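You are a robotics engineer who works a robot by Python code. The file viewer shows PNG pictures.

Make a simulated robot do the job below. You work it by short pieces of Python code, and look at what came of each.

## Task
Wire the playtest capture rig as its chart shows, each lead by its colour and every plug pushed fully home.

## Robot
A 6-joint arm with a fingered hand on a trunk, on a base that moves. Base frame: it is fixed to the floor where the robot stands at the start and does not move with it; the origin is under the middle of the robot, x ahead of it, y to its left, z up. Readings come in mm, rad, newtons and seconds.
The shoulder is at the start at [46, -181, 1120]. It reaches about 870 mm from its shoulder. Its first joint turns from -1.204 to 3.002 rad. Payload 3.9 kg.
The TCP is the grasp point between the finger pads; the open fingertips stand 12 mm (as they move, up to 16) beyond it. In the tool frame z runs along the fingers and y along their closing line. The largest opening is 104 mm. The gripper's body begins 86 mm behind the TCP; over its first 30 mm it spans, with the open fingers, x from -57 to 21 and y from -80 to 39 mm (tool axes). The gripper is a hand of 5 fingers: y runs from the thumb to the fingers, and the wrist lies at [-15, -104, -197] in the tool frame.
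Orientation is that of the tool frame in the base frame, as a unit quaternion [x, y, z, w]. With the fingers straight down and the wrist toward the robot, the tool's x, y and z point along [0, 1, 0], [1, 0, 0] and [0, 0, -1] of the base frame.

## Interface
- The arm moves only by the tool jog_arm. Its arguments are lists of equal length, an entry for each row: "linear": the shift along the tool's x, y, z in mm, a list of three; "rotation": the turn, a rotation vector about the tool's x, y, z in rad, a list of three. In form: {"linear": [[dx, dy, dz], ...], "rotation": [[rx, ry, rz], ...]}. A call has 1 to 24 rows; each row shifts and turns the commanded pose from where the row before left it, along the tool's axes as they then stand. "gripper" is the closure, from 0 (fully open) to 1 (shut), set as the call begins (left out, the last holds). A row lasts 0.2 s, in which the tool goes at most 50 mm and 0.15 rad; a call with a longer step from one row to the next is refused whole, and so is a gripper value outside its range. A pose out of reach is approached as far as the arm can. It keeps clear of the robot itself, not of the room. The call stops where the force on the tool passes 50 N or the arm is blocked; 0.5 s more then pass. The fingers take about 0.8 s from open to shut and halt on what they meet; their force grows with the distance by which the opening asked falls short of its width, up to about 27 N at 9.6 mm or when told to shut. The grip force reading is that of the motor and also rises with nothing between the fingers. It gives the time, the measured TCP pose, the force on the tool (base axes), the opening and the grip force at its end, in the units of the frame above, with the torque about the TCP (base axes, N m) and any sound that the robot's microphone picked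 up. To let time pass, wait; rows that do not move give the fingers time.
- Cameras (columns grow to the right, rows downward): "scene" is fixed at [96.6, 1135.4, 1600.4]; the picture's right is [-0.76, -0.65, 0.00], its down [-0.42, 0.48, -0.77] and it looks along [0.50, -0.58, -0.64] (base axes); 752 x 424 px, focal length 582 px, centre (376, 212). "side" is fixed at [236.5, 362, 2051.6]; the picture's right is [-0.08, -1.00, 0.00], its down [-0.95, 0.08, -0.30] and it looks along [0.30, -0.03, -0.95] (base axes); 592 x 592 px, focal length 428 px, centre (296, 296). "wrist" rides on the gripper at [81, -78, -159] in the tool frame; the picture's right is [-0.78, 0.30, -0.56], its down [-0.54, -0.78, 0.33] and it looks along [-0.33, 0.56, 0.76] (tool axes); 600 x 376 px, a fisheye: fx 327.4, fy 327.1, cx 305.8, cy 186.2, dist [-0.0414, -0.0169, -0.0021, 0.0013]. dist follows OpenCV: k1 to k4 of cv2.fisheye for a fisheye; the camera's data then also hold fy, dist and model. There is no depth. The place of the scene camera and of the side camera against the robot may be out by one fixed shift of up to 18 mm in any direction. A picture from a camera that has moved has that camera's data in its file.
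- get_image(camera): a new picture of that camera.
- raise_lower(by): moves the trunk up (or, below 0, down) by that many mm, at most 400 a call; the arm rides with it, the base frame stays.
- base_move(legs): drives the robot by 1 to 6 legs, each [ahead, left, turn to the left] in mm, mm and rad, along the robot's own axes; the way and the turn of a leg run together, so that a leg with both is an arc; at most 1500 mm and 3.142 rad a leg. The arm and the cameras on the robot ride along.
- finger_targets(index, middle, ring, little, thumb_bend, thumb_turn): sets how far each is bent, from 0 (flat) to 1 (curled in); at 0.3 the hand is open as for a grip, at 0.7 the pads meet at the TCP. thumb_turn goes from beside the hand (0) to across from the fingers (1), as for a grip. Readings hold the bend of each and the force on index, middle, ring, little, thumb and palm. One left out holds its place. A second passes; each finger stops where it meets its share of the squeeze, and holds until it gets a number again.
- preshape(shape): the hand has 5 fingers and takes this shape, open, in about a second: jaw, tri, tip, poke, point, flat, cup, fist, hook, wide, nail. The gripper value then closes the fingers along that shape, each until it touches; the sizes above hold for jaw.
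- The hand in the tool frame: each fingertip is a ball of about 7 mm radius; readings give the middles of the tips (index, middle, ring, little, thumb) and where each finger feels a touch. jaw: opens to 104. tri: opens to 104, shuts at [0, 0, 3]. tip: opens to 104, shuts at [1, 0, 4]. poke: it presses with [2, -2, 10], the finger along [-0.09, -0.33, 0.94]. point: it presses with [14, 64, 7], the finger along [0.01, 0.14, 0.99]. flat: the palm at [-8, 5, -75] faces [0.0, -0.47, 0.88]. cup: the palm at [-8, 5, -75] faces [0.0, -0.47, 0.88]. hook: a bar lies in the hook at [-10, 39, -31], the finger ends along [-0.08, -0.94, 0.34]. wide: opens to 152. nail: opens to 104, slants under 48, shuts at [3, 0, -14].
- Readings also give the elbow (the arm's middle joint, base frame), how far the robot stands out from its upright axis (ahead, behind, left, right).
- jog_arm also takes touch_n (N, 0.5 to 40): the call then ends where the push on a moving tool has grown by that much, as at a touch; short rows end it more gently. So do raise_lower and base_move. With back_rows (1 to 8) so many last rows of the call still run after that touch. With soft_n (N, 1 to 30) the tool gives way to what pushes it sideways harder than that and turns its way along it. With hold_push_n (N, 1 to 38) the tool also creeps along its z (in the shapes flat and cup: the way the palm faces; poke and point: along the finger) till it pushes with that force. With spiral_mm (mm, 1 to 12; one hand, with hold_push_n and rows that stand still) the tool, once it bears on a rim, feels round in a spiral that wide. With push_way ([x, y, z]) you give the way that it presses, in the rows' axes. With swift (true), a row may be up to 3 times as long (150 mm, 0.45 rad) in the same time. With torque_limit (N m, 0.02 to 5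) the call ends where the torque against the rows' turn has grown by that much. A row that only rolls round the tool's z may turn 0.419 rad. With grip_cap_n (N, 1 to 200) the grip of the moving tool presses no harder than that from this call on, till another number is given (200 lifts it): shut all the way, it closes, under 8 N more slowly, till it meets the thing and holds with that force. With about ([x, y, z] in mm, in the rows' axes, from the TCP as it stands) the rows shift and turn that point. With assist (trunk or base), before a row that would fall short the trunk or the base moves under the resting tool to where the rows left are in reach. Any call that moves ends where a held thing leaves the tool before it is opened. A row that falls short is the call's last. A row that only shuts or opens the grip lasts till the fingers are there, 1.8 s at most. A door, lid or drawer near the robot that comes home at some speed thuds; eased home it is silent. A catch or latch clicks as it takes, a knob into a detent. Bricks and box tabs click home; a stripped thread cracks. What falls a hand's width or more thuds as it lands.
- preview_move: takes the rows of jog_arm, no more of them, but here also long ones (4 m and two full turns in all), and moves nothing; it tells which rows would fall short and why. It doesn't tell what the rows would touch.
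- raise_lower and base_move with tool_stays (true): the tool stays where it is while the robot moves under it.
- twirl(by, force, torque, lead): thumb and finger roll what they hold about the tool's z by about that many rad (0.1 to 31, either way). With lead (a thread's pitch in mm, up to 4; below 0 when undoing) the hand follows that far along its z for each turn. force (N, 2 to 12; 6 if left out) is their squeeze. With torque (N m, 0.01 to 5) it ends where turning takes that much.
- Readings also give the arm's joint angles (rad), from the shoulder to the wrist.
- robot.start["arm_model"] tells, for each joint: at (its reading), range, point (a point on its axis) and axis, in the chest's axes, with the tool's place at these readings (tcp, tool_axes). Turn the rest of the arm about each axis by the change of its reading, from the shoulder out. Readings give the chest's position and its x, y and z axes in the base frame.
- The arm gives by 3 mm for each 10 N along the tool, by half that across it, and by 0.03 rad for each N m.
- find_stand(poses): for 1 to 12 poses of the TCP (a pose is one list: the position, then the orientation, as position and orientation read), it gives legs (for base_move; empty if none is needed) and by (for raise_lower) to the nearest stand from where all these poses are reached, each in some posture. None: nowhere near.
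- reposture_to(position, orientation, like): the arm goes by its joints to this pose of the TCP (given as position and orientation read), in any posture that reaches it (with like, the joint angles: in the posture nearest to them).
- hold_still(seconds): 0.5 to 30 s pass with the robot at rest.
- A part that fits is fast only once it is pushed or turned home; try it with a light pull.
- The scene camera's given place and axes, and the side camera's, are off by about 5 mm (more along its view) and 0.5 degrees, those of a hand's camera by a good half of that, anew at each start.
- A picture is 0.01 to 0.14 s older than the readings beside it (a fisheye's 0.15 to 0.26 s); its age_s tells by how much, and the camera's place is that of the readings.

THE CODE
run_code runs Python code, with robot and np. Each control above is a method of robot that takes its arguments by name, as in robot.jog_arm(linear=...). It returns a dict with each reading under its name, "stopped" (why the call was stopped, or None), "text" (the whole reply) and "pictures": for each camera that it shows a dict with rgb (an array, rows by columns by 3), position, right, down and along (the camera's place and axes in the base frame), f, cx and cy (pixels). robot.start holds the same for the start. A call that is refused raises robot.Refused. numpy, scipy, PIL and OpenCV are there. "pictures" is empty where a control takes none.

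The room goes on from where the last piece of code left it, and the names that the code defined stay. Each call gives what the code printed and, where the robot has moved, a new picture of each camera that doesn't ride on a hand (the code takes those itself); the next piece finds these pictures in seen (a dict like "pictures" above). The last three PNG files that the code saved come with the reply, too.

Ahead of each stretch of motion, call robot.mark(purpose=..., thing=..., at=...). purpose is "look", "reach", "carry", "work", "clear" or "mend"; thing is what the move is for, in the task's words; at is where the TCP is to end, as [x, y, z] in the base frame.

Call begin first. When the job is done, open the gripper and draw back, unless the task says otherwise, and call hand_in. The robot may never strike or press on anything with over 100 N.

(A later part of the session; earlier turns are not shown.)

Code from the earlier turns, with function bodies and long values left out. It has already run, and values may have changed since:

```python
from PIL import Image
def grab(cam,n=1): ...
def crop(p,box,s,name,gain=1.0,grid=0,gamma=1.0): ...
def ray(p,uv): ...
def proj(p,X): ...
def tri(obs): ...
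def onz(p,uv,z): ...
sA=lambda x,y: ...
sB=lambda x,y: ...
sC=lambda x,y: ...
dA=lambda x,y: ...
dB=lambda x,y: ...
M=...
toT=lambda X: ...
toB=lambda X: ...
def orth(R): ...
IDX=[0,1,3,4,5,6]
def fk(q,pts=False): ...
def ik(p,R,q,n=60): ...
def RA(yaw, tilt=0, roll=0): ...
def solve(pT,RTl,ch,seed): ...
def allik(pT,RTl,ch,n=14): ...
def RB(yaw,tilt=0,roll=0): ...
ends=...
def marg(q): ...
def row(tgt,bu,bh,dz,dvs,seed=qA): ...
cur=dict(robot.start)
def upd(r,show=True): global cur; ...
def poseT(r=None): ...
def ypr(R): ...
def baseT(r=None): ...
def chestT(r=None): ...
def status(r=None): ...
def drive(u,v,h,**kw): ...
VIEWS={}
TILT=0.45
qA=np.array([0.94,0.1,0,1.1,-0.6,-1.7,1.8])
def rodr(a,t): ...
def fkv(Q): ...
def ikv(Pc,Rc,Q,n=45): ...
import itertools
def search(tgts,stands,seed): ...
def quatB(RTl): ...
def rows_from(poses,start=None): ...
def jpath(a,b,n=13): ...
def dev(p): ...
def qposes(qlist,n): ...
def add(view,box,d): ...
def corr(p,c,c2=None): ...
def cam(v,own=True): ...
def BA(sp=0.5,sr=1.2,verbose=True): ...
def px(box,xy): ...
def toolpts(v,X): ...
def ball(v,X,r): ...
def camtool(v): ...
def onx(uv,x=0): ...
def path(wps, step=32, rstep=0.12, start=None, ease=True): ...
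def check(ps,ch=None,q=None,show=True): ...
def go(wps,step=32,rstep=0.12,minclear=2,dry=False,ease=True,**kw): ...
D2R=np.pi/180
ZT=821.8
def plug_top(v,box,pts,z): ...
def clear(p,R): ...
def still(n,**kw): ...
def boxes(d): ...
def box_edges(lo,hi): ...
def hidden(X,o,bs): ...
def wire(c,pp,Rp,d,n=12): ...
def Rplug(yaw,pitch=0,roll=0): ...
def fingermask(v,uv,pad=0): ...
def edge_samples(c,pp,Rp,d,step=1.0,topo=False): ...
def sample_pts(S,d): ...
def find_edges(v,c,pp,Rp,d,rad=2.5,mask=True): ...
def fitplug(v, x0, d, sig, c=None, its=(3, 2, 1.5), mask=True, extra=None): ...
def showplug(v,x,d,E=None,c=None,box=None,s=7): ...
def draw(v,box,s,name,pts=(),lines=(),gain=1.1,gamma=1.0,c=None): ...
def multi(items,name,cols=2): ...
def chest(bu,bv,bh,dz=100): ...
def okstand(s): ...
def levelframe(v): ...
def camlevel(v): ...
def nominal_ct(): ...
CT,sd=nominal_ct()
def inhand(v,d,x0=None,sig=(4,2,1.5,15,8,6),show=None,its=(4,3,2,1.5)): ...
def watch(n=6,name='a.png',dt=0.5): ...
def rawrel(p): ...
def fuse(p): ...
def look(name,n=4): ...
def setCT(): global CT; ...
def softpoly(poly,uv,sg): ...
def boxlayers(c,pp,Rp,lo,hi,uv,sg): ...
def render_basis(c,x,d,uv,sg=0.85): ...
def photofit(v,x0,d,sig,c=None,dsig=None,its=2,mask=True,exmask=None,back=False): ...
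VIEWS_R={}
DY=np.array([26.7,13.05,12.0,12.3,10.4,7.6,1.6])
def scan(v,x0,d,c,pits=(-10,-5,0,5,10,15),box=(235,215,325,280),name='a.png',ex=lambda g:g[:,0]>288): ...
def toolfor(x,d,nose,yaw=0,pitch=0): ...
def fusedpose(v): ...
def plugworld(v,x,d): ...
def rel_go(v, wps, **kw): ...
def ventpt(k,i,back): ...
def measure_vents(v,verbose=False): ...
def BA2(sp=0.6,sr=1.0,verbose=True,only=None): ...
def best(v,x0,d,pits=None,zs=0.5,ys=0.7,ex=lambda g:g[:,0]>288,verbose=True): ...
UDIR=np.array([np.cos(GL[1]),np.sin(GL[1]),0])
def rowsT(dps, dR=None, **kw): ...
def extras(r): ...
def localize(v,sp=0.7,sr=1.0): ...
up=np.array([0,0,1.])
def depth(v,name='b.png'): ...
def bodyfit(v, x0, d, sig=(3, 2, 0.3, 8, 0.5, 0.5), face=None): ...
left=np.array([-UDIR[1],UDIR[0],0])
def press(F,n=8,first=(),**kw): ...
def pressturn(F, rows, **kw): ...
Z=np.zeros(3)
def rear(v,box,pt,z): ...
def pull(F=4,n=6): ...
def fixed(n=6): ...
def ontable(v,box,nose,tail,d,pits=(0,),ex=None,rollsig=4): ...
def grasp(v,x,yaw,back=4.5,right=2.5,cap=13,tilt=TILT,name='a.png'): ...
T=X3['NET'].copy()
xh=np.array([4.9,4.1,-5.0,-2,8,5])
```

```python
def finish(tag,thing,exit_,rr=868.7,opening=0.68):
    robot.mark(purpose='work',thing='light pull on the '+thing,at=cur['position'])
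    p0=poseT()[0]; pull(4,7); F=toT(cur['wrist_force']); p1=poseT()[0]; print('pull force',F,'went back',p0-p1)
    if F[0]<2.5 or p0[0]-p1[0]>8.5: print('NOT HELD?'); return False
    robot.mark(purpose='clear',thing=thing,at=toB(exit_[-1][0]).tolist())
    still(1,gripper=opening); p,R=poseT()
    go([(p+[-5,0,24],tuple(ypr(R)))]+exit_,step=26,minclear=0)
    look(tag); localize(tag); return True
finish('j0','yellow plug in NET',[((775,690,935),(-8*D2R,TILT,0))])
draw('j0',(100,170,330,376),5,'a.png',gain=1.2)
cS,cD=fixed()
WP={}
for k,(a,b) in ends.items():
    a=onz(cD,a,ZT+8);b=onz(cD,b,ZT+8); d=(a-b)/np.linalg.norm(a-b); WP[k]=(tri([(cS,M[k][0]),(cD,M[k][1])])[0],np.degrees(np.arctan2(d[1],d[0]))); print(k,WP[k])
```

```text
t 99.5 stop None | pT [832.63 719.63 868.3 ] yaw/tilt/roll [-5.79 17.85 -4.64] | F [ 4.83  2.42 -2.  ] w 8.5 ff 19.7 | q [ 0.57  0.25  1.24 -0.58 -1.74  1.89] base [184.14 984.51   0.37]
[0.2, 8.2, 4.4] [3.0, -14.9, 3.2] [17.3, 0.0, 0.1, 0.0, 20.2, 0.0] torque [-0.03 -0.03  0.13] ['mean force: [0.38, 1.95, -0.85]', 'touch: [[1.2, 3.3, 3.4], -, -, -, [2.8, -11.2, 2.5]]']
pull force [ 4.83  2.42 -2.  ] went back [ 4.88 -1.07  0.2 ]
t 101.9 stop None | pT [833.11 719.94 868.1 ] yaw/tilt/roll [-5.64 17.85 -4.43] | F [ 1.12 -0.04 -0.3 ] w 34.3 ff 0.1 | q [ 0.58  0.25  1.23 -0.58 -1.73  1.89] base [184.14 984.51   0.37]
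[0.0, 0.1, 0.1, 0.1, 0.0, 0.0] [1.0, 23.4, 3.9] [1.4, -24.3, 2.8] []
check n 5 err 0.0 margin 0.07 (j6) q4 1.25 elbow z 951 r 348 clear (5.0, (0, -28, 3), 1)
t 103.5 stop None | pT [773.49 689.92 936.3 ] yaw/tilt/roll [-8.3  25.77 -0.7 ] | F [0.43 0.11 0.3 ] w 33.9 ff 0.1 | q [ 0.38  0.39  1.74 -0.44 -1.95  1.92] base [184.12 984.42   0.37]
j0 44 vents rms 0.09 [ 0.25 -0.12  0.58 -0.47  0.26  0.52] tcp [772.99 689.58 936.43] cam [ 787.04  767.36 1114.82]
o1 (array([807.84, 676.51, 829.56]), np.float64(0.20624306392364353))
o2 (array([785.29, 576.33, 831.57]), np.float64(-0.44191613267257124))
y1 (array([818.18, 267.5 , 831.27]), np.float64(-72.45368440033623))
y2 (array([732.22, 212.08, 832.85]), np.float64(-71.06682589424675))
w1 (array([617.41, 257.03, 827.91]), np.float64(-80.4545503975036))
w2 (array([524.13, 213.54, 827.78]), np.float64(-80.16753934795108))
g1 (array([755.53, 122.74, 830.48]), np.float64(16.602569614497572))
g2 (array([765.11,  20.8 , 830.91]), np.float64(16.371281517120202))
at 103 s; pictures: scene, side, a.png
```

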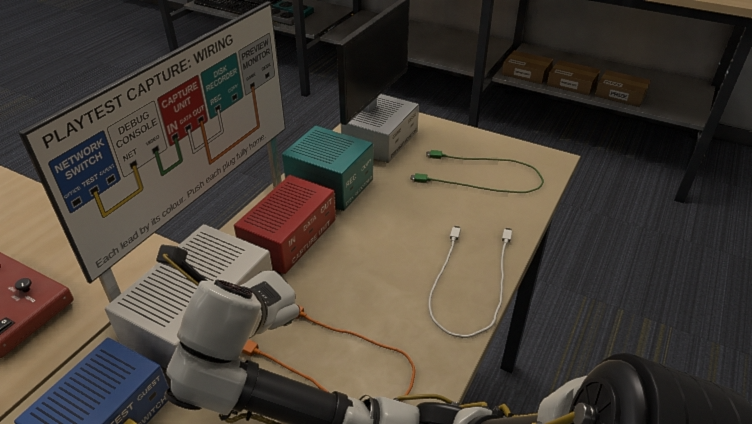

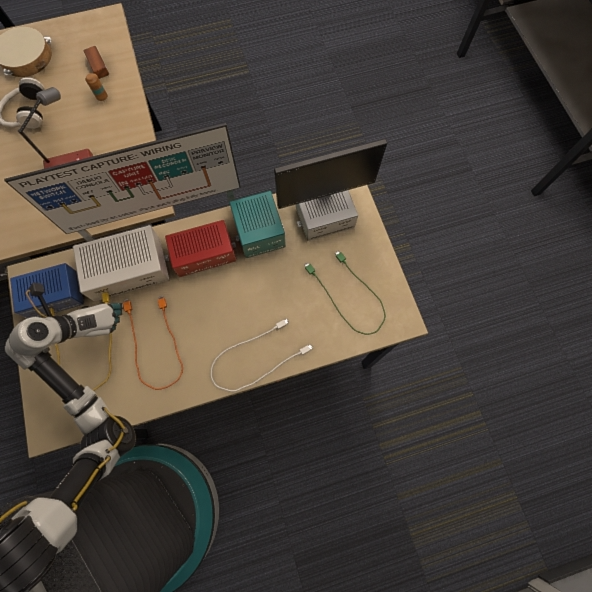

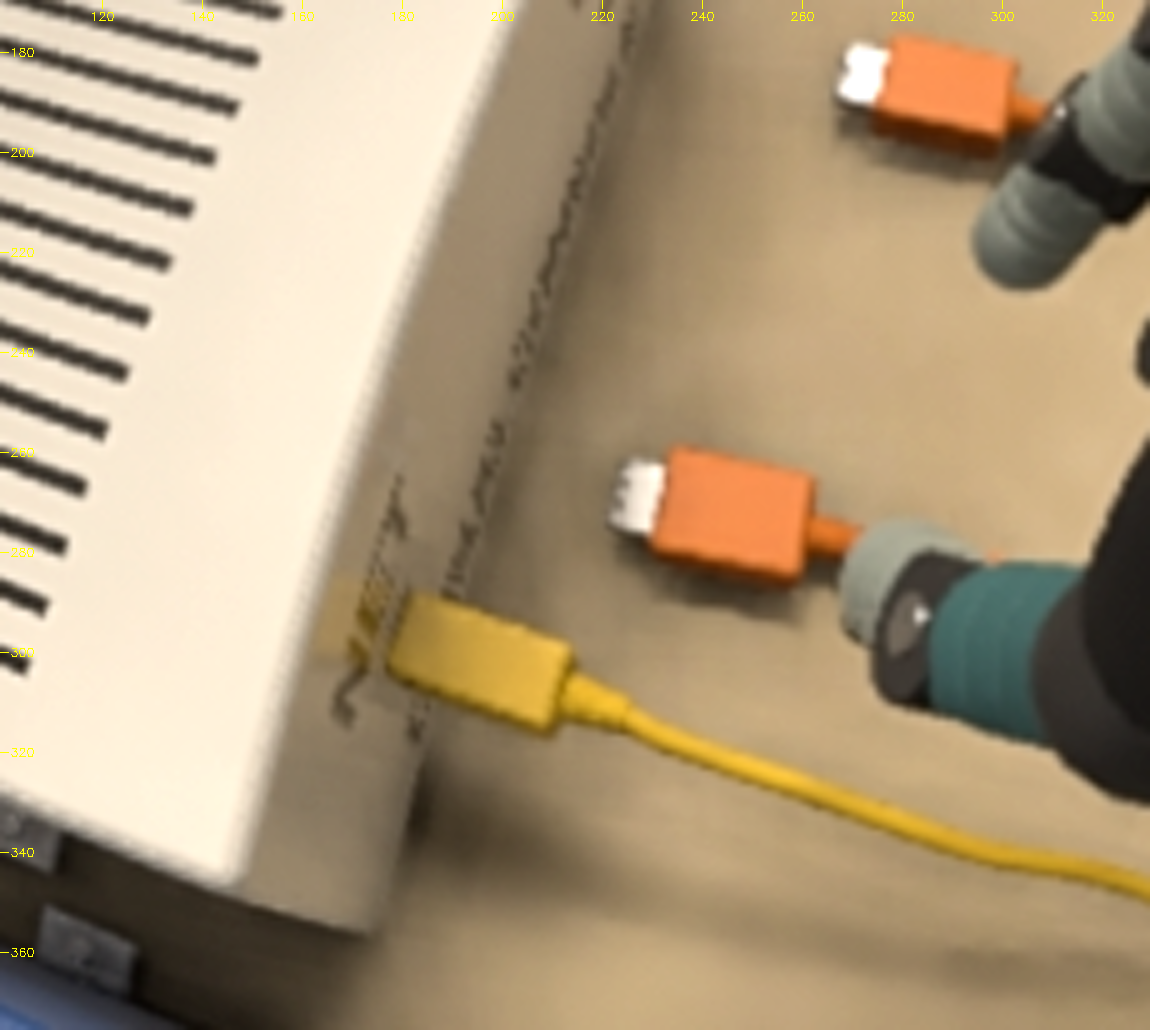

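```python
stands=[s for s in itertools.product([150,185,210,235],np.arange(650,1000,25),np.arange(-0.6,0.51,0.1),[100,150]) if okstand(s)]
w1=WP['w1'][0];w2=WP['w2'][0]
tg=[((w1[0],w1[1],834),RA(-67*D2R,TILT)),((w1[0],w1[1],866),RA(-63*D2R,TILT)),((w2[0],w2[1],834),RA(-67*D2R,TILT)),((w2[0],w2[1],866),RA(-63*D2R,TILT)),
((838,418,868),RA(-8*D2R,0.3)),((838,265,868),RA(-8*D2R,0.3)),((770,418,868),RA(0,0.4))]
Ms,Qs=search(tg,stands,qA)
for sel in [[0,1,2,3,4,5,6],[0,1,4,6],[2,3,5],[0,1,2,3,4,6]]:
    m=Ms[sel].min(0)
    for i in np.argsort(-m)[:5]: print(sel,np.array(stands[i]),Ms[:,i])
```

```text
[0, 1, 2, 3, 4, 5, 6] [235.  700.   -0.2 150. ] [0.13 0.1  0.07 0.03 0.12 0.07 0.08]
[0, 1, 2, 3, 4, 5, 6] [210.  800.    0.1 150. ] [0.11 0.05 0.09 0.05 0.39 0.03 0.58]
[0, 1, 2, 3, 4, 5, 6] [235.  675.   -0.2 150. ] [0.11 0.08 0.06 0.02 0.07 0.13 0.02]
[0, 1, 2, 3, 4, 5, 6] [235.  775.   -0.1 150. ] [0.15 0.1  0.09 0.03 0.32 0.02 0.34]
[0, 1, 2, 3, 4, 5, 6] [235.  725.   -0.3 100. ] [0.1  0.07 0.04 0.01 0.05 0.09 0.  ]
[0, 1, 4, 6] [185.  950.    0.3 100. ] [ 0.36  0.31 -1.   -1.    0.37 -1.    0.68]
[0, 1, 4, 6] [185.  900.    0.3 150. ] [ 0.27  0.25 -1.   -1.    0.31 -1.    0.67]
[0, 1, 4, 6] [185.  950.    0.2 100. ] [ 0.25  0.31  0.25  0.05  0.25 -1.    0.65]
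[0, 1, 4, 6] [185.  925.    0.3 150. ] [ 0.25  0.32 -1.   -1.    0.25 -1.    0.72]
[0, 1, 4, 6] [185.  875.    0.2 150. ] [ 0.31  0.22  0.13  0.05  0.24 -1.    0.66]
[2, 3, 5] [235.  650.   -0.4 100. ] [ 0.08  0.05  0.1   0.09 -1.    0.06 -1.  ]
[2, 3, 5] [235.  700.   -0.2 150. ] [0.13 0.1  0.07 0.03 0.12 0.07 0.08]
[2, 3, 5] [210.  800.    0.1 150. ] [0.11 0.05 0.09 0.05 0.39 0.03 0.58]
[2, 3, 5] [235.  675.   -0.2 150. ] [0.11 0.08 0.06 0.02 0.07 0.13 0.02]
[2, 3, 5] [235.  650.   -0.2 150. ] [ 0.09  0.07  0.05  0.02  0.04  0.17 -1.  ]
[0, 1, 2, 3, 4, 6] [185.  900.    0.1 100. ] [ 0.27  0.19  0.22  0.2   0.26 -1.    0.59]
[0, 1, 2, 3, 4, 6] [185.  925.    0.1 100. ] [ 0.27  0.27  0.29  0.26  0.19 -1.    0.63]
[0, 1, 2, 3, 4, 6] [185.  850.    0.1 150. ] [ 0.3   0.21  0.22  0.17  0.14 -1.    0.66]
[0, 1, 2, 3, 4, 6] [185.  900.    0.2 150. ] [ 0.27  0.3   0.2   0.12  0.18 -1.    0.68]
[0, 1, 2, 3, 4, 6] [185.  875.    0.1 100. ] [ 0.19  0.12  0.15  0.14  0.31 -1.    0.55]
at 103 s; pictures: none, as the robot has not moved
```

```python
robot.mark(purpose='reach',thing='white lead plug',at=toB([614,261,834]).tolist())
drive(178,908,0.13)
wp=[((650,340,890),(-42*D2R,)),((614,261,864),(-66*D2R,))]
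ps=go(wp,step=38,dry=True); em,mm,cl,q=check(ps,show=False)
if mm>0.03:
    go(wp,step=38,gripper=0.62); look('k0',8); draw('k0',(200,150,400,330),6,'a.png',gain=1.0)
```

```text
t 105.4 stop None | pT [680.31 481.35 936.9 ] yaw/tilt/roll [-22.05  25.67  -0.62] | F [ 0.28  0.35 -1.2 ] w 33.9 ff 0.1 | q [ 0.38  0.39  1.73 -0.44 -1.95  1.92] base [170.1  907.94   0.12]
check n 9 err 0.0 margin 0.07 (j6) q4 0.92 elbow z 954 r 357 clear (152.0, (0, -28, 3), 2)
check n 9 err 0.0 margin 0.07 (j6) q4 0.92 elbow z 954 r 357 clear (152.0, (0, -28, 3), 2)
t 107.7 stop None | pT [613.18 260.4  862.4 ] yaw/tilt/roll [-66.02  25.74   0.06] | F [-0.82 -0.02 -0.2 ] w 38.5 ff 0.1 | q [ 0.53  0.7   0.97 -0.13 -1.83  2.52] base [170.12 908.04   0.12]
at 108 s; pictures: scene, side, a.png
```

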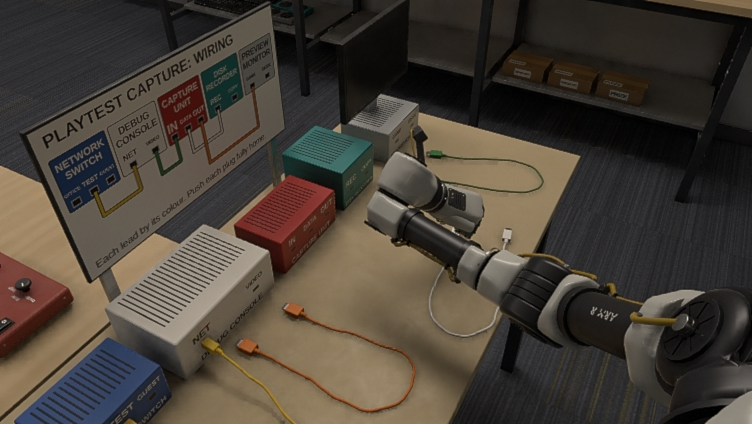

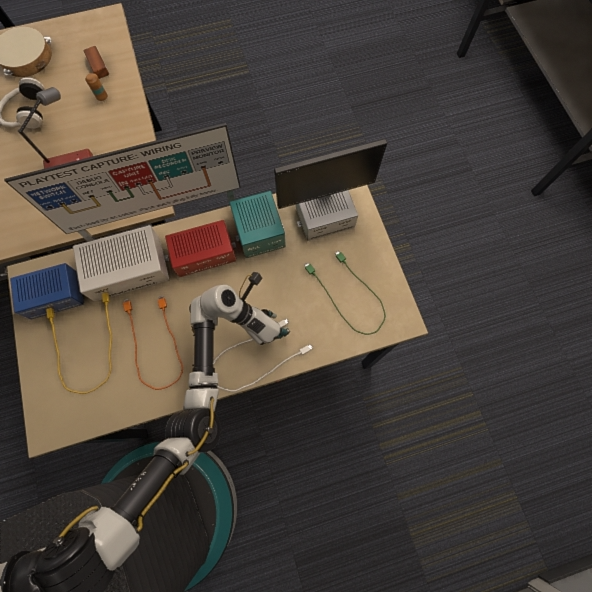

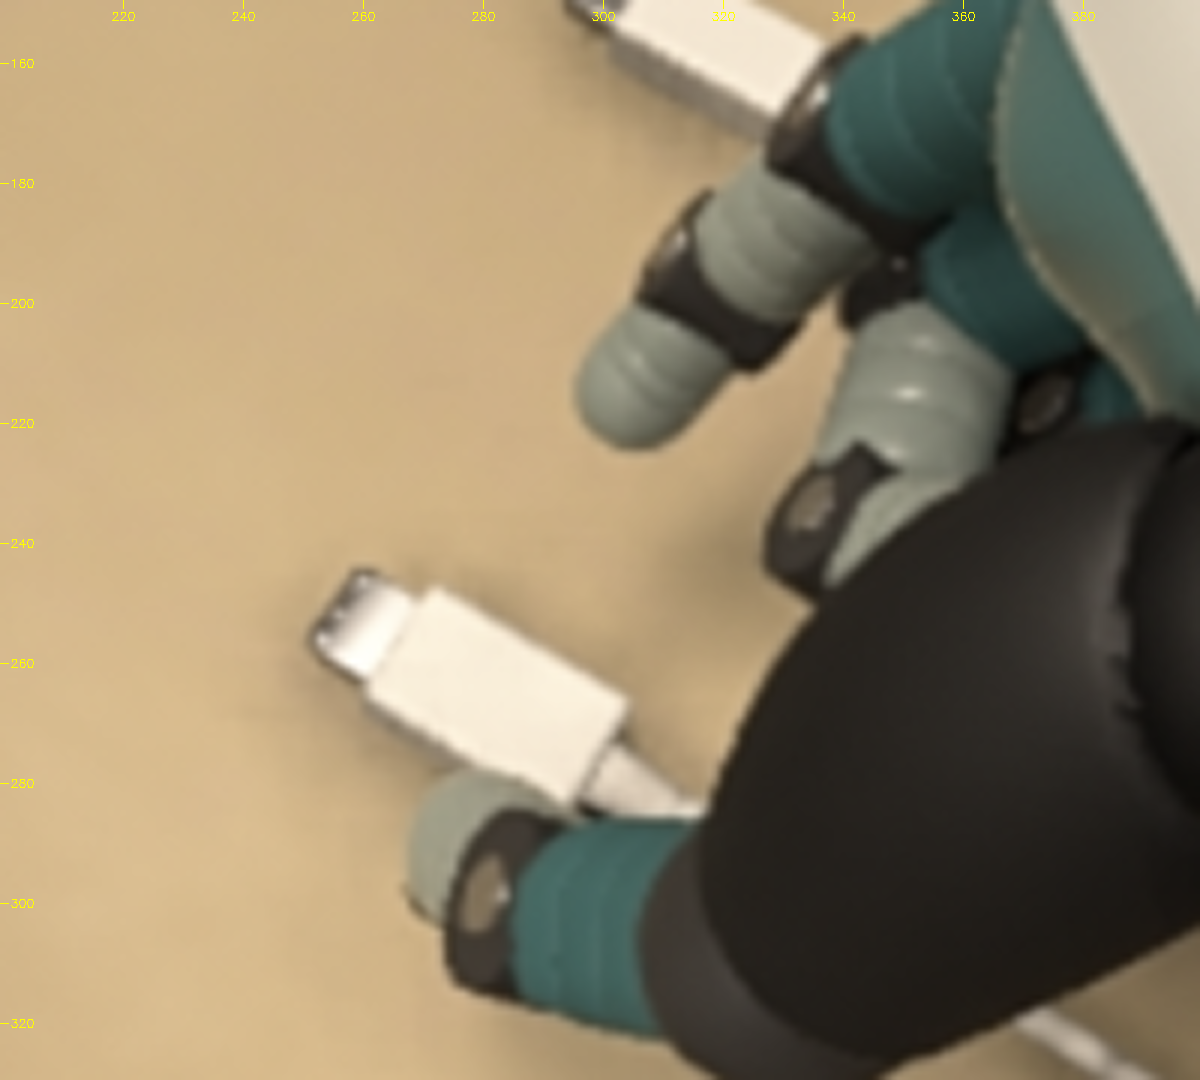

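```python
DW=np.array([26,15,9,9,12,4.5,1.6]); v='k0'; c=cam(v)
b0=(200,150,6); a=onz(c,px(b0,(338,602)),ZT+7); b=onz(c,px(b0,(600,752)),ZT+9); print(a,b,np.linalg.norm(a-b))
hd=np.degrees(np.arctan2(*(a-b)[[1,0]])); u=(a-b)/np.linalg.norm(a-b); m=b+u*13
x1,sd,d1,cst=photofit(v,(m[0],m[1],ZT+4.5,hd,0,0),DW,np.array([5,5,.3,10,.1,.1]),c=c,dsig=np.array([2,2,2,2,2,1,.5]),its=3); print(x1,d1,cst,sd)
r1=crop(VIEWS_R[v],(240,230,320,300),8,None,1.0)
x0=np.r_[x1[:2]+(WP['w2'][0]-WP['w1'][0])[:2],x1[2:]]; x0=fitplug(v,x0,d1,np.array([5,5,.2,10,.1,.1]),c=c)[0]
hm=lambda g:(g[:,0]-326)*1.0+(g[:,1]-170)*0.62>0
x2,sd,d2,cst=photofit(v,x0,d1,np.array([5,5,.3,10,.1,.1]),c=c,dsig=np.array([.1,1,2,1,1,1,.5]),its=3,exmask=hm); print(x2,d2,cst,sd)
r2=crop(VIEWS_R[v],(275,120,355,190),8,None,1.0)
Image.fromarray(np.vstack([np.hstack([crop(VIEWS[v],(240,230,320,300),8,None),r1]),np.hstack([crop(VIEWS[v],(275,120,355,190),8,None),r2])])).save('a.png')
```

```text
[621.8 235.4 828.8] [614.65 269.53 830.8 ] 34.92722256968646
[617.86 256.67 826.3  -78.12  -0.    -0.  ] [26.27 15.82  7.96  9.29 11.31  4.61  2.91] 0.09423997222453229 [0.17 0.2  0.3  0.32 0.1  0.1  0.41 0.11 0.8  0.24 0.18 0.75 0.18]
[525.2  213.66 826.33 -78.7    0.    -0.03] [26.27 15.92  8.59  9.36 12.14  4.37  2.64] 0.05467867760297923 [0.29 0.29 0.3  0.4  0.1  0.1  0.1  0.14 0.5  0.3  0.51 0.7  0.39]
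at 108 s; pictures: a.png
```

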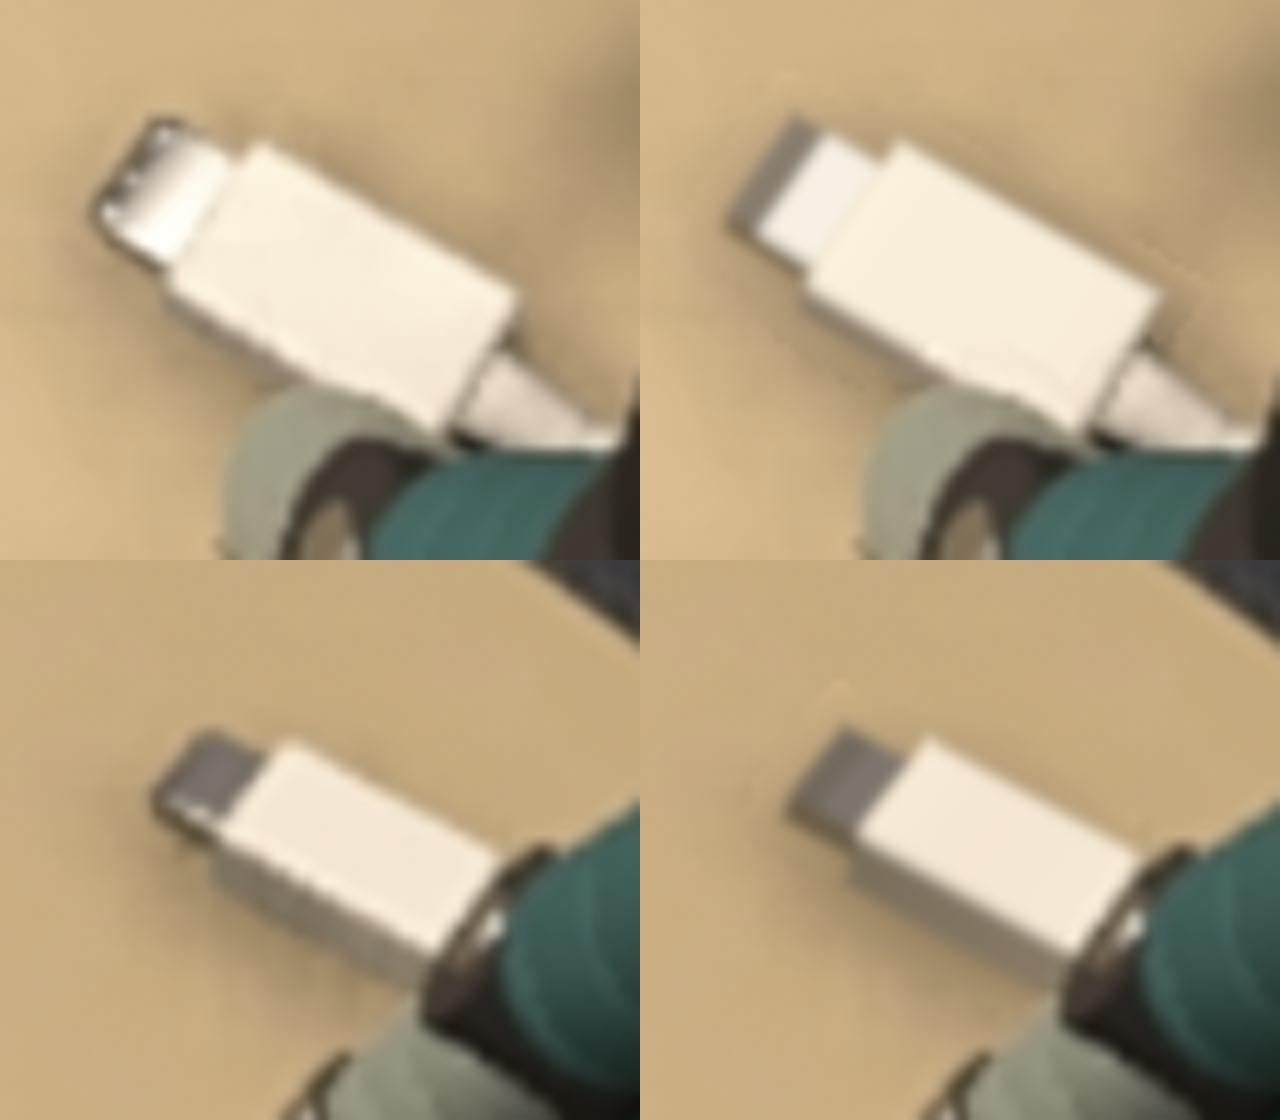

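```python
DW=np.array([26.3,15.9,8.5,9.3,11.7,4.5,2.7]); xw=x1.copy()
for tl in(0.1,0.17,0.25):
  for yaw in(-66,-72,-78):
    q,e=solve([xw[0],xw[1]+3,ZT-5],RA(yaw*D2R,tl),chestT(),qA); q2,e2=solve([WP['w2'][0][0],WP['w2'][0][1]+3,ZT-5],RA(yaw*D2R,tl),chestT(),qA); print(tl,yaw,q[IDX],round(e,1),q2[IDX],round(e2,1))
r=upd(robot.preshape(shape='nail')); print(r['fingertips'],r['bend'])
```

```text
0.1 -66 [ 1.09  0.65  0.03 -0.25 -1.48  2.27] 18.8 [ 0.52  0.85  0.71  0.18 -1.75  2.26] 0.0
0.1 -72 [ 1.05  0.65  0.11 -0.2  -1.56  2.33] 26.1 [ 0.67  0.82  0.5   0.09 -1.72  2.29] 0.0
0.1 -78 [ 1.08  0.65  0.07 -0.18 -1.58  2.4 ] 36.6 [ 0.89  0.8   0.2  -0.03 -1.61  2.33] 3.1
0.17 -66 [ 0.93  0.65  0.28 -0.19 -1.58  2.32] 9.7 [ 0.4   0.86  0.85  0.23 -1.77  2.35] 0.0
0.17 -72 [ 1.08  0.64  0.04 -0.25 -1.5   2.4 ] 19.5 [ 0.52  0.84  0.7   0.16 -1.76  2.38] 0.0
0.17 -78 [ 1.06  0.64  0.09 -0.2  -1.56  2.46] 27.8 [ 0.69  0.81  0.48  0.07 -1.72  2.42] 0.0
0.25 -66 [ 0.91  0.64  0.29 -0.23 -1.55  2.39] 0.0 [ 0.3   0.88  0.96  0.25 -1.76  2.46] 0.0
0.25 -72 [ 0.92  0.64  0.28 -0.21 -1.59  2.46] 10.4 [ 0.41  0.85  0.84  0.19 -1.78  2.49] 0.0
0.25 -78 [ 1.08  0.63  0.03 -0.27 -1.51  2.54] 20.7 [ 0.54  0.82  0.68  0.13 -1.77  2.52] 0.0
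t 108.6 stop None | pT [613.58 260.83 862.3 ] yaw/tilt/roll [-66.02  25.74   0.06] | F [ 0.27 -0.16  0.4 ] w 99.2 ff 0.1 | q [ 0.53  0.7   0.96 -0.13 -1.83  2.52] base [170.12 908.04   0.12]
[[-0.7, 58.5, 3.8], [-7.7, -4.5, -47.3], [-24.6, -6.6, -56.2], [-35.8, -8.5, -62.4], [-0.1, -59.1, 2.0]] [0.31, 0.93, 0.95, 0.96, 0.33, 0.98]
at 109 s; pictures: scene, side
```

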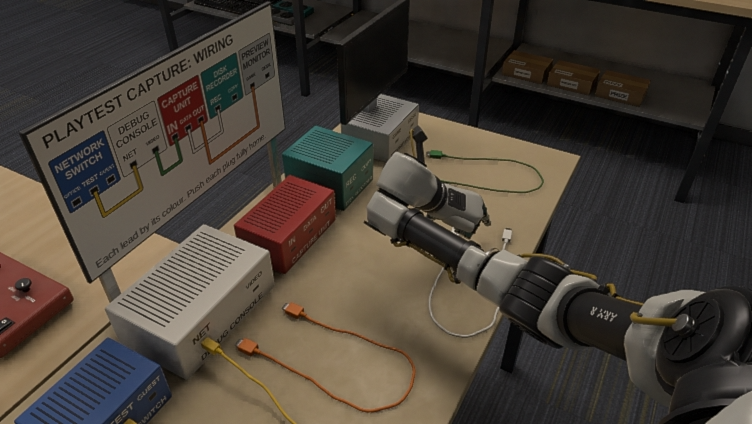

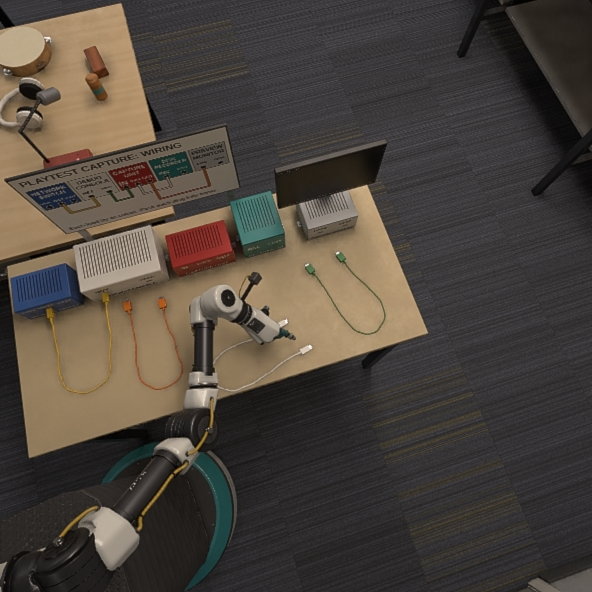

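```python
b=baseT()
for dz in(75,60,45):
  for yaw in(-68,-74):
    ch=chest(*b,dz); q,e=solve([xw[0],xw[1]+3,ZT-5],RA(yaw*D2R,0.17),ch,qA); q2,e2=solve([WP['w2'][0][0],WP['w2'][0][1]+3,ZT+15],RA(yaw*D2R,0.17),ch,qA); q3,e3=solve([838,420,855],RA(-0.12,0.17),ch,qA)
    print(dz,yaw,q[IDX],round(e,1),q2[IDX],round(e2,1),q3[IDX],round(e3,1))
wp=[((616,260,872),(-69*D2R,0.2,0))]
go(wp,step=10,rstep=0.07,gripper=0.70); print(cur['fingertips'],cur['bend']); look('k1'); draw('k1',(200,150,400,330),6,'a.png',gain=1.0)
```

```text
75 -68 [ 1.07  0.67  0.15 -0.25 -1.56  2.33] 3.8 [ 0.4   0.94  0.96  0.31 -1.89  2.37] 0.0 [ 1.17  0.36  0.26 -0.5  -1.23  1.69] 0.0
75 -74 [ 1.15  0.66  0.03 -0.27 -1.55  2.4 ] 16.1 [ 0.52  0.91  0.83  0.24 -1.9   2.4 ] 0.0 [ 1.17  0.36  0.26 -0.5  -1.23  1.69] 0.0
60 -68 [ 1.03  0.69  0.28 -0.21 -1.66  2.3 ] 0.0 [ 0.37  0.99  1.03  0.37 -1.93  2.4 ] 0.0 [ 1.12  0.37  0.44 -0.46 -1.33  1.63] 0.0
60 -74 [ 1.19  0.68  0.03 -0.28 -1.57  2.39] 9.9 [ 0.49  0.95  0.91  0.29 -1.95  2.41] 0.0 [ 1.12  0.37  0.44 -0.46 -1.33  1.63] 0.0
45 -68 [ 0.95  0.71  0.48 -0.15 -1.78  2.28] 0.0 [ 0.34  1.04  1.1   0.44 -1.97  2.42] 0.0 [ 1.1   0.38  0.55 -0.44 -1.41  1.59] 0.0
45 -74 [ 1.16  0.69  0.15 -0.26 -1.66  2.37] 2.5 [ 0.46  0.99  0.98  0.35 -2.    2.43] 0.0 [ 1.1   0.38  0.55 -0.44 -1.41  1.59] 0.0
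check n 5 err 0.0 margin 0.19 (j6) q4 0.46 elbow z 1026 r 436 clear (159.4, (-15, -104, -197), 3)
t 110.9 stop None | pT [614.46 260.63 872.9 ] yaw/tilt/roll [-68.94  11.52  -0.32] | F [0.28 0.35 0.  ] w 31.4 ff 0.0 | q [ 0.85  0.7   0.56 -0.15 -1.82  2.33] base [170.12 908.04   0.12]
[[1.9, 23.1, -13.4], [-9.0, -4.0, -47.4], [-25.1, -6.7, -55.0], [-37.1, -8.3, -62.1], [1.5, -24.0, -14.8]] [0.7, 0.93, 0.95, 0.96, 0.5, 1.0]
at 111 s; pictures: scene, side, a.png
```

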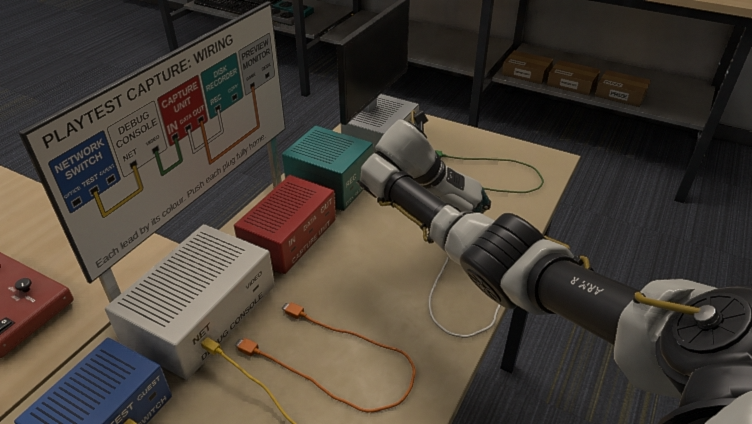

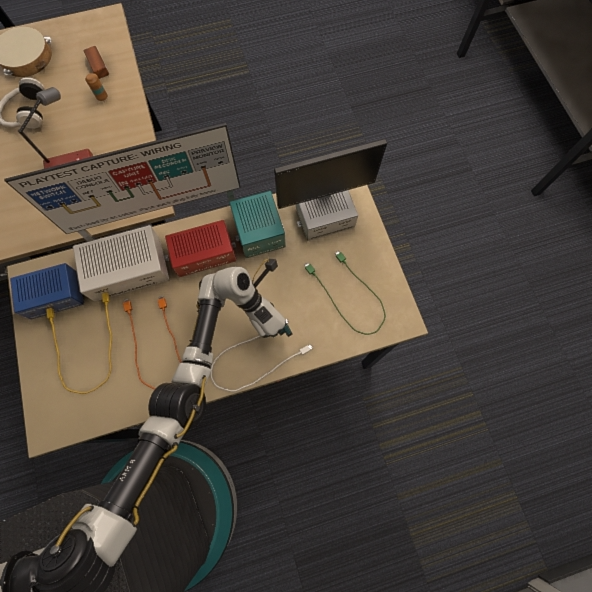

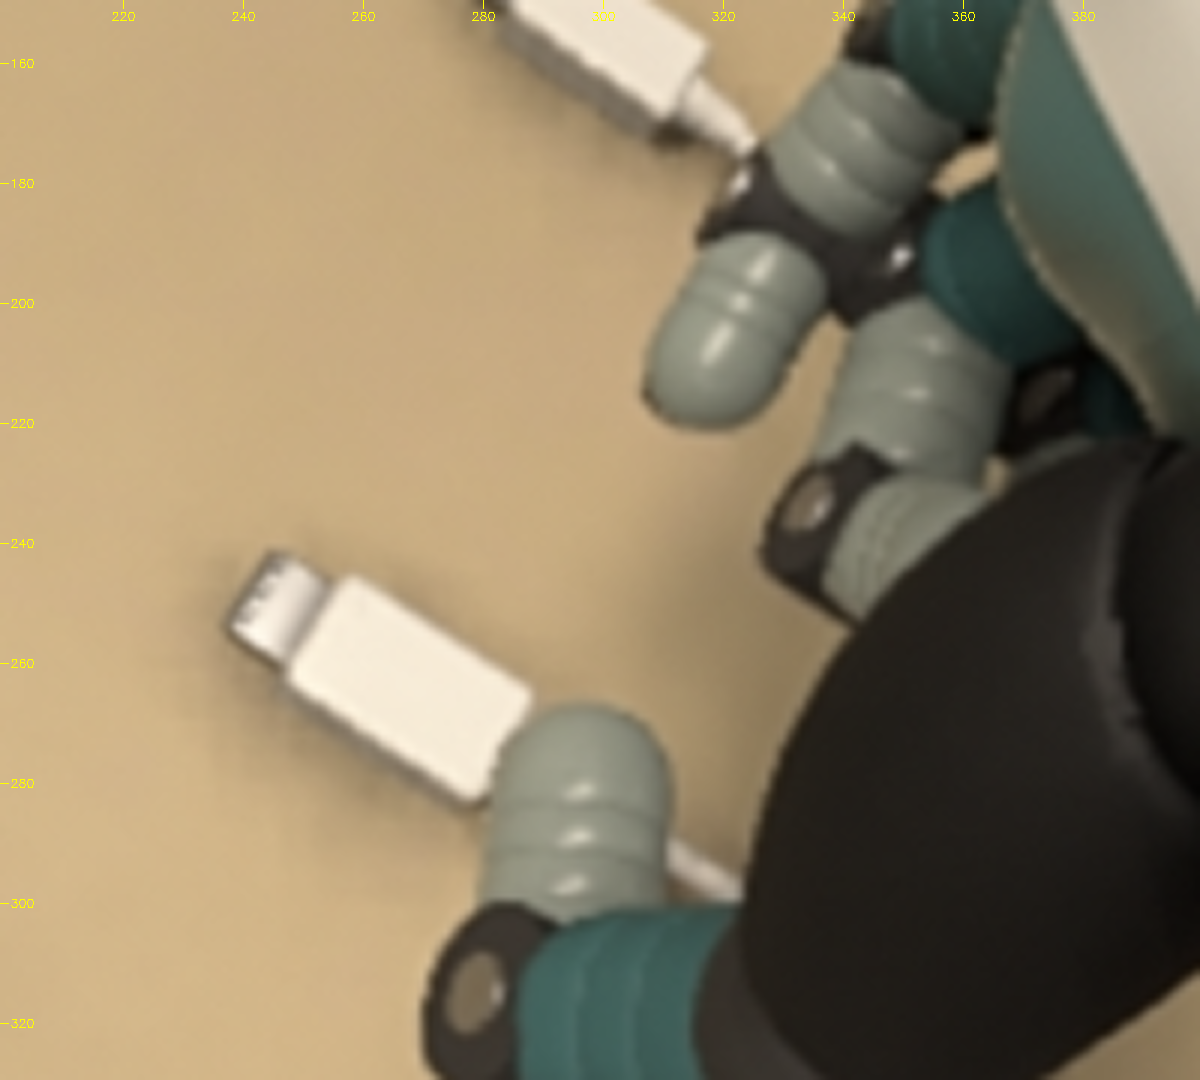

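```python
r=upd(robot.raise_lower(by=-40)); print(r['trunk travel left (down, up)'])
look('k2',6)
def fingermask(v,uv,pad=0):
    ft=np.array(VIEWS[v]['r']['fingertips']); ct=CT; m=np.zeros(len(uv),bool)
    if VIEWS[v]['r']['shape']=='nail': S=[(ft[0],8.8),(ft[0]+[0,8,-3],9),(ft[0]+[0,16,-6],9),(ft[4],8.8),(ft[4]+[0,-8,-3],8.8),(ft[4]+[0,-18,-7],11)]
    else: S=[(ft[0]+[0.5,-0.5,0.5],8.8),(ft[0]+[0,7,-5],9),(ft[4],9),(ft[4]+[0,-6,-10],10),(ft[4]+[0,-10,-22],10)]
    for X,r in S:
        c=proj(ct,X); rr=r*327/np.linalg.norm(X-ct['position'])+pad; m|=np.linalg.norm(uv-c,axis=1)<rr
    m|=(uv[:,0]>(326 if VIEWS[v]['r']['shape']=='nail' else 322))&(uv[:,1]>225)
    return m
its=[]
for v in('k1','k2'):
    x0=fitplug(v,xw,DW,np.array([5,5,.2,10,.1,.1]),c=cam(v),its=(4,3,2,1.5))[0]
    x,sd,_,cst=photofit(v,x0,DW,np.array([5,5,.3,10,.1,.1]),c=cam(v)); print(x,cst); its.append(showplug(v,x,DW,c=cam(v),box=(225,190,345,310),s=6))
multi(its,'a.png')
```

```text
t 112.1 stop None | pT [614.77 258.31 833.4 ] yaw/tilt/roll [-68.94  11.52  -0.32] | F [-0.37  0.18 -0.4 ] w 31.4 ff 0.1 | q [ 0.83  0.72  0.65 -0.1  -1.86  2.33] base [170.21 908.02   0.12]
[-293.0, 164.0]
[618.71 255.24 826.24 -78.24  -0.01  -0.  ] 0.12129698300819838
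[618.11 256.29 826.34 -78.22  -0.01   0.01] 0.1267051026435566
at 112 s; pictures: scene, side, a.png
```

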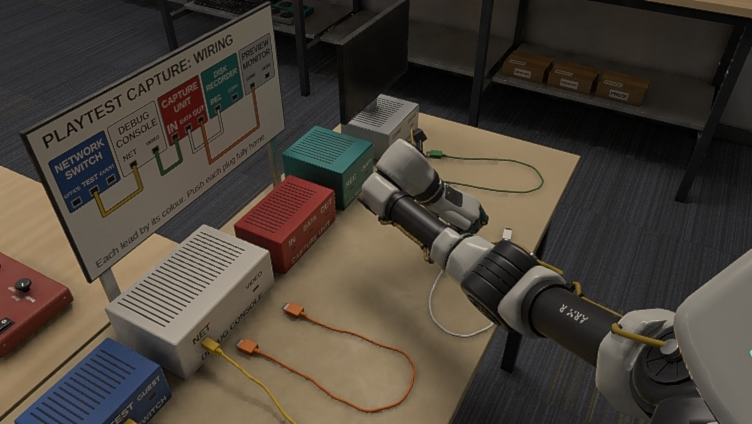

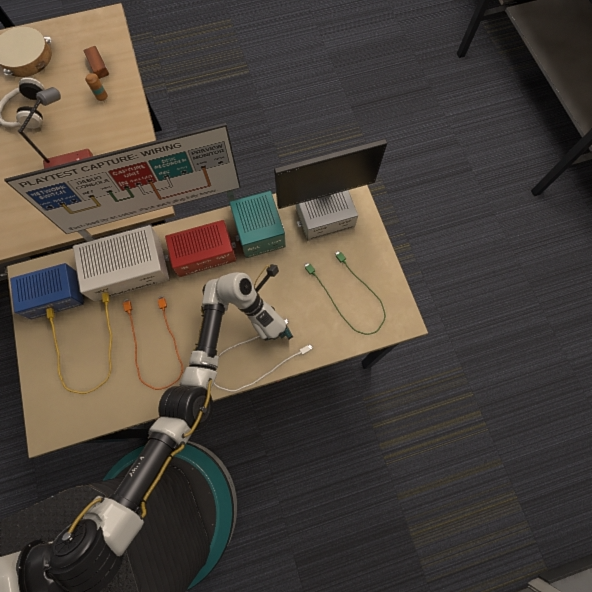

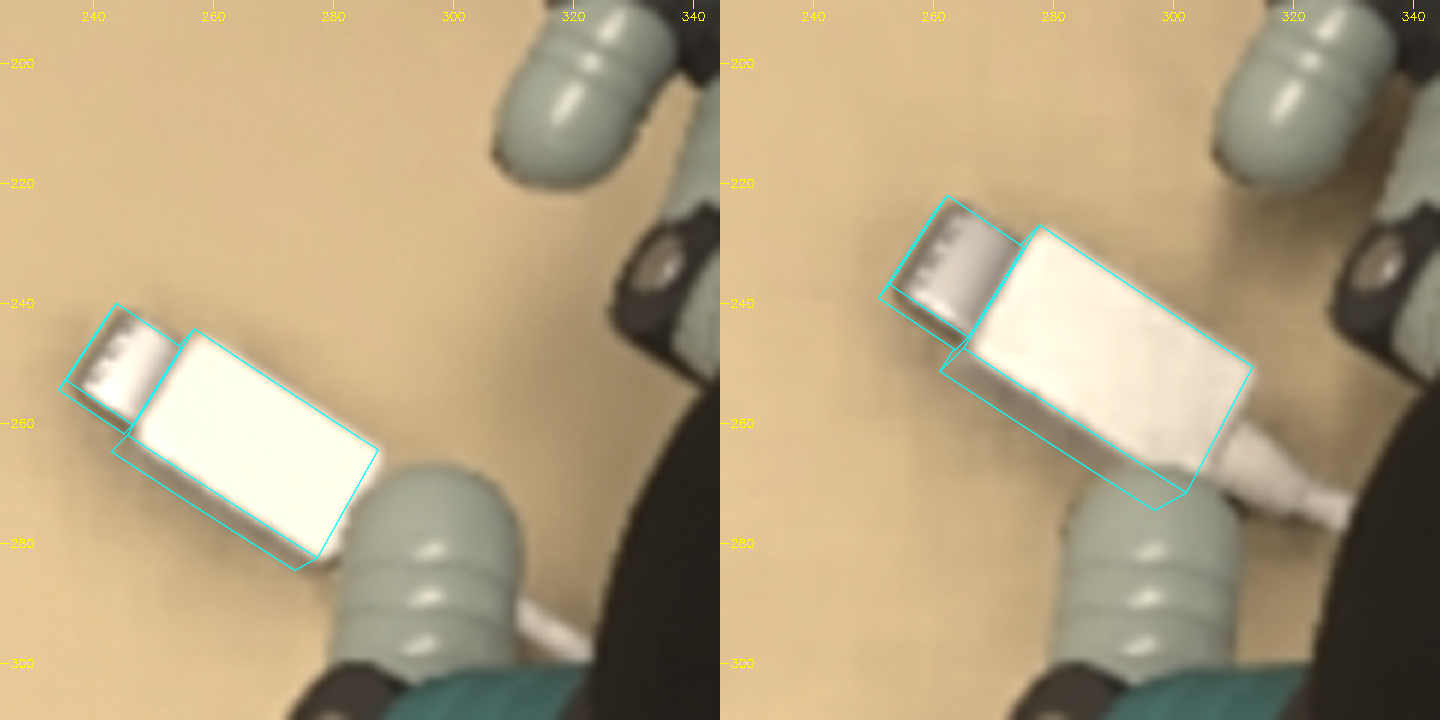

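```python
def nailgrasp(v,x,yaw,tilt=0.19,back=1.5,name='a.png',zs=(ZT-1,)):
    a=np.array([np.cos(yaw*D2R),np.sin(yaw*D2R),0]); p=np.array([x[0],x[1],0])-back*a
    rel_go(v,[(p+[0,0,z],(yaw*D2R,tilt,0)) for z in zs],step=8)
    pw=(poseT()[1].T@-up).tolist()
    rowsT([Z]*7,hold_push_n=3,push_way=pw); look(v+'d')
    rowsT([Z]*3,hold_push_n=3,push_way=pw,gripper=1.0,grip_cap_n=5); look(v+'g',6)
    multi([(v+'d',(235,185,355,305),6,{'gain':1.0}),(v+'g',(235,185,355,305),6,{'gain':1.0})],name)
nailgrasp('k2',(618.1,256.0),-70)
```

```text
check n 2 err 0.0 margin 0.23 (j6) q4 0.39 elbow z 1039 r 462 clear (126.0, (-15, -104, -197), 3)
t 113.0 stop None | pT [618.87 257.41 820.7 ] yaw/tilt/roll [-70.12  10.72   0.28] | F [-0.2   0.04  0.2 ] w 31.4 ff 0.0 | q [ 0.91  0.7   0.49 -0.14 -1.78  2.34] base [170.12 908.04   0.12]
t 114.7 stop None | pT [617.74 255.51 813.6 ] yaw/tilt/roll [-70.27  10.73   0.29] | F [-0.13  0.34  2.5 ] w 31.2 ff 0.1 | q [ 0.94  0.69  0.42 -0.16 -1.74  2.35] base [170.12 908.04   0.12]
[1.9, 23.1, -13.4] [1.5, -24.0, -14.8] [0.9, 0.1, 0.0, 0.0, 1.6, 0.1] torque [ 0.01 -0.   -0.03] ['mean force: [-0.09, -0.08, 0.33]', 'touch: [[-2.2, 18.5, -7.5], -, -, -, [-3.1, -25.6, -7.6]]']
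t 115.8 stop None | pT [617.6  255.34 813.1 ] yaw/tilt/roll [-70.27  10.73   0.29] | F [0.81 0.44 2.8 ] w 14.1 ff 4.9 | q [ 0.94  0.69  0.42 -0.16 -1.74  2.35] base [170.12 908.04   0.12]
[3.1, 11.8, -13.4] [2.3, -16.7, -15.0] [3.3, 0.1, 0.1, 0.1, 3.1, 0.0] torque [-0.02  0.02  0.02] ['mean force: [0.62, 0.04, 2.73]', 'touch: [[2.6, 9.1, -12.1], -, -, -, [1.1, -13.8, -12.6]]']
at 116 s; pictures: scene, side, a.png
```

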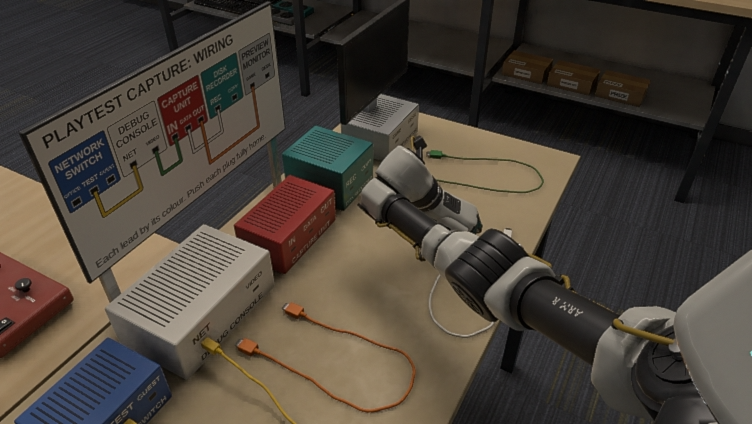

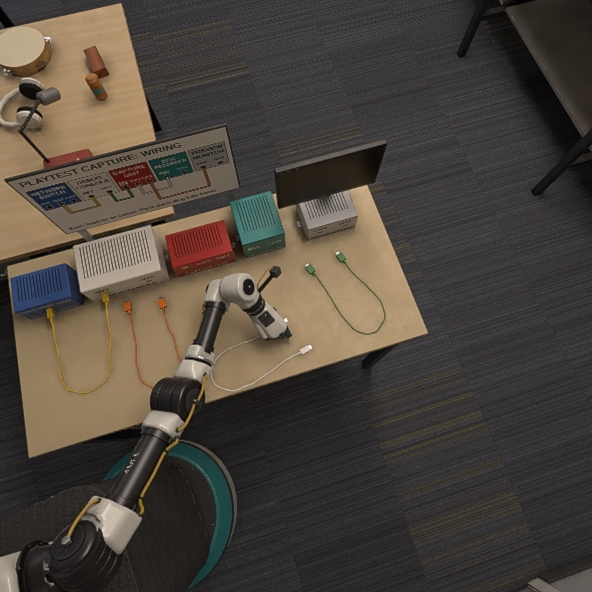

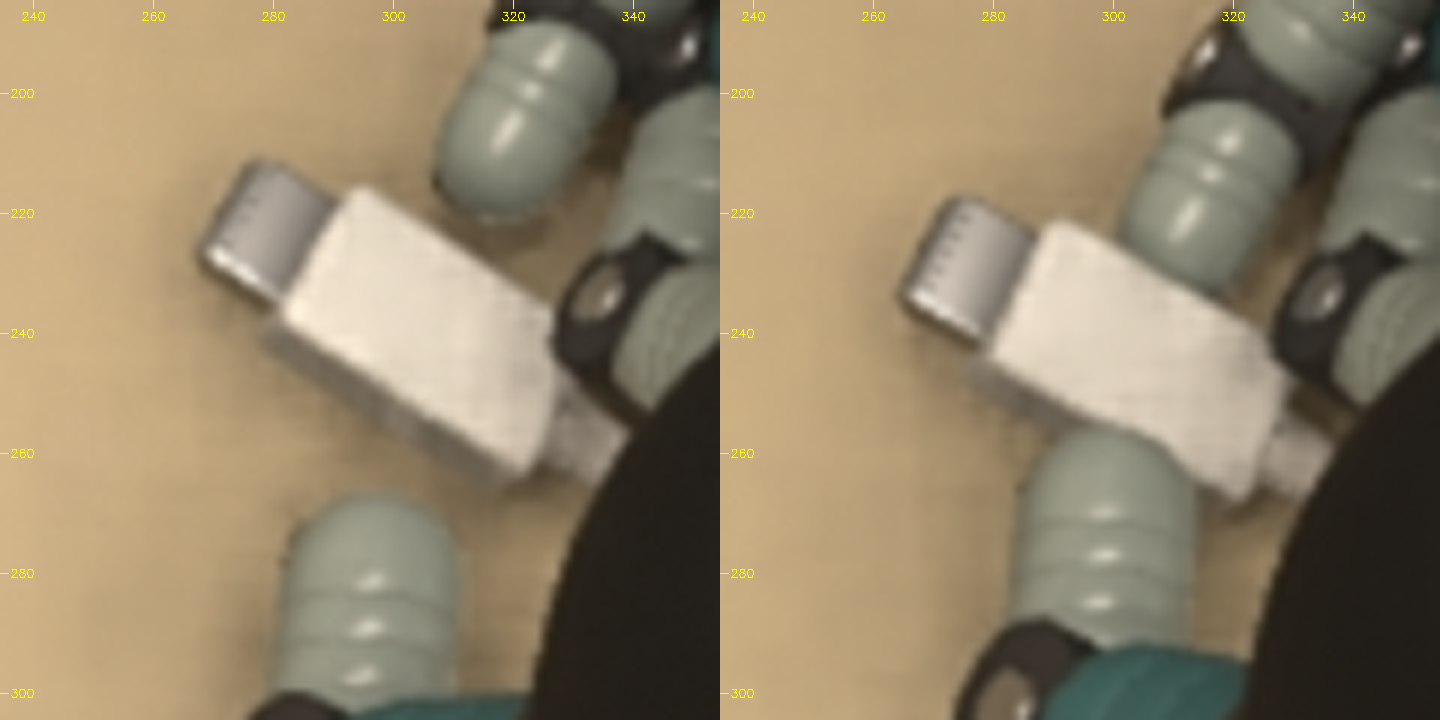

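```python
robot.mark(purpose='carry',thing='white lead plug to CAPTURE UNIT DATA',at=toB([770,420,850]).tolist())
rowsT([4*up,8*up,8*up,Z,Z],gripper=1.0,grip_cap_n=12)
look('k3',6); extras(cur)
multi([('k2g',(235,185,355,305),6,{'gain':1.0}),('k3',(235,185,355,305),6,{'gain':1.0})],'a.png')
```

```text
t 117.2 stop None | pT [616.44 258.46 831.5 ] yaw/tilt/roll [-70.27  10.73   0.29] | F [-0.34 -0.13 -0.3 ] w 11.6 ff 5.5 | q [ 0.89  0.71  0.56 -0.12 -1.83  2.33] base [170.12 908.04   0.12]
[3.8, 13.6, -12.9] [2.4, -14.9, -15.2] [6.4, 0.0, 0.0, 0.0, 6.4, 0.0] torque [-0.   -0.01  0.03] ['mean force: [0.09, 0.12, -0.52]', 'touch: [[2.8, 7.7, -11.9], -, -, -, [2.4, -8.8, -13.1]]']
[3.8, 13.6, -12.9] [2.4, -14.9, -15.2] [6.4, 0.0, 0.0, 0.0, 6.4, 0.0] torque [-0.   -0.01  0.03] ['mean force: [0.09, 0.12, -0.52]', 'touch: [[2.8, 7.7, -11.9], -, -, -, [2.4, -8.8, -13.1]]']
at 117 s; pictures: scene, side, a.png
```

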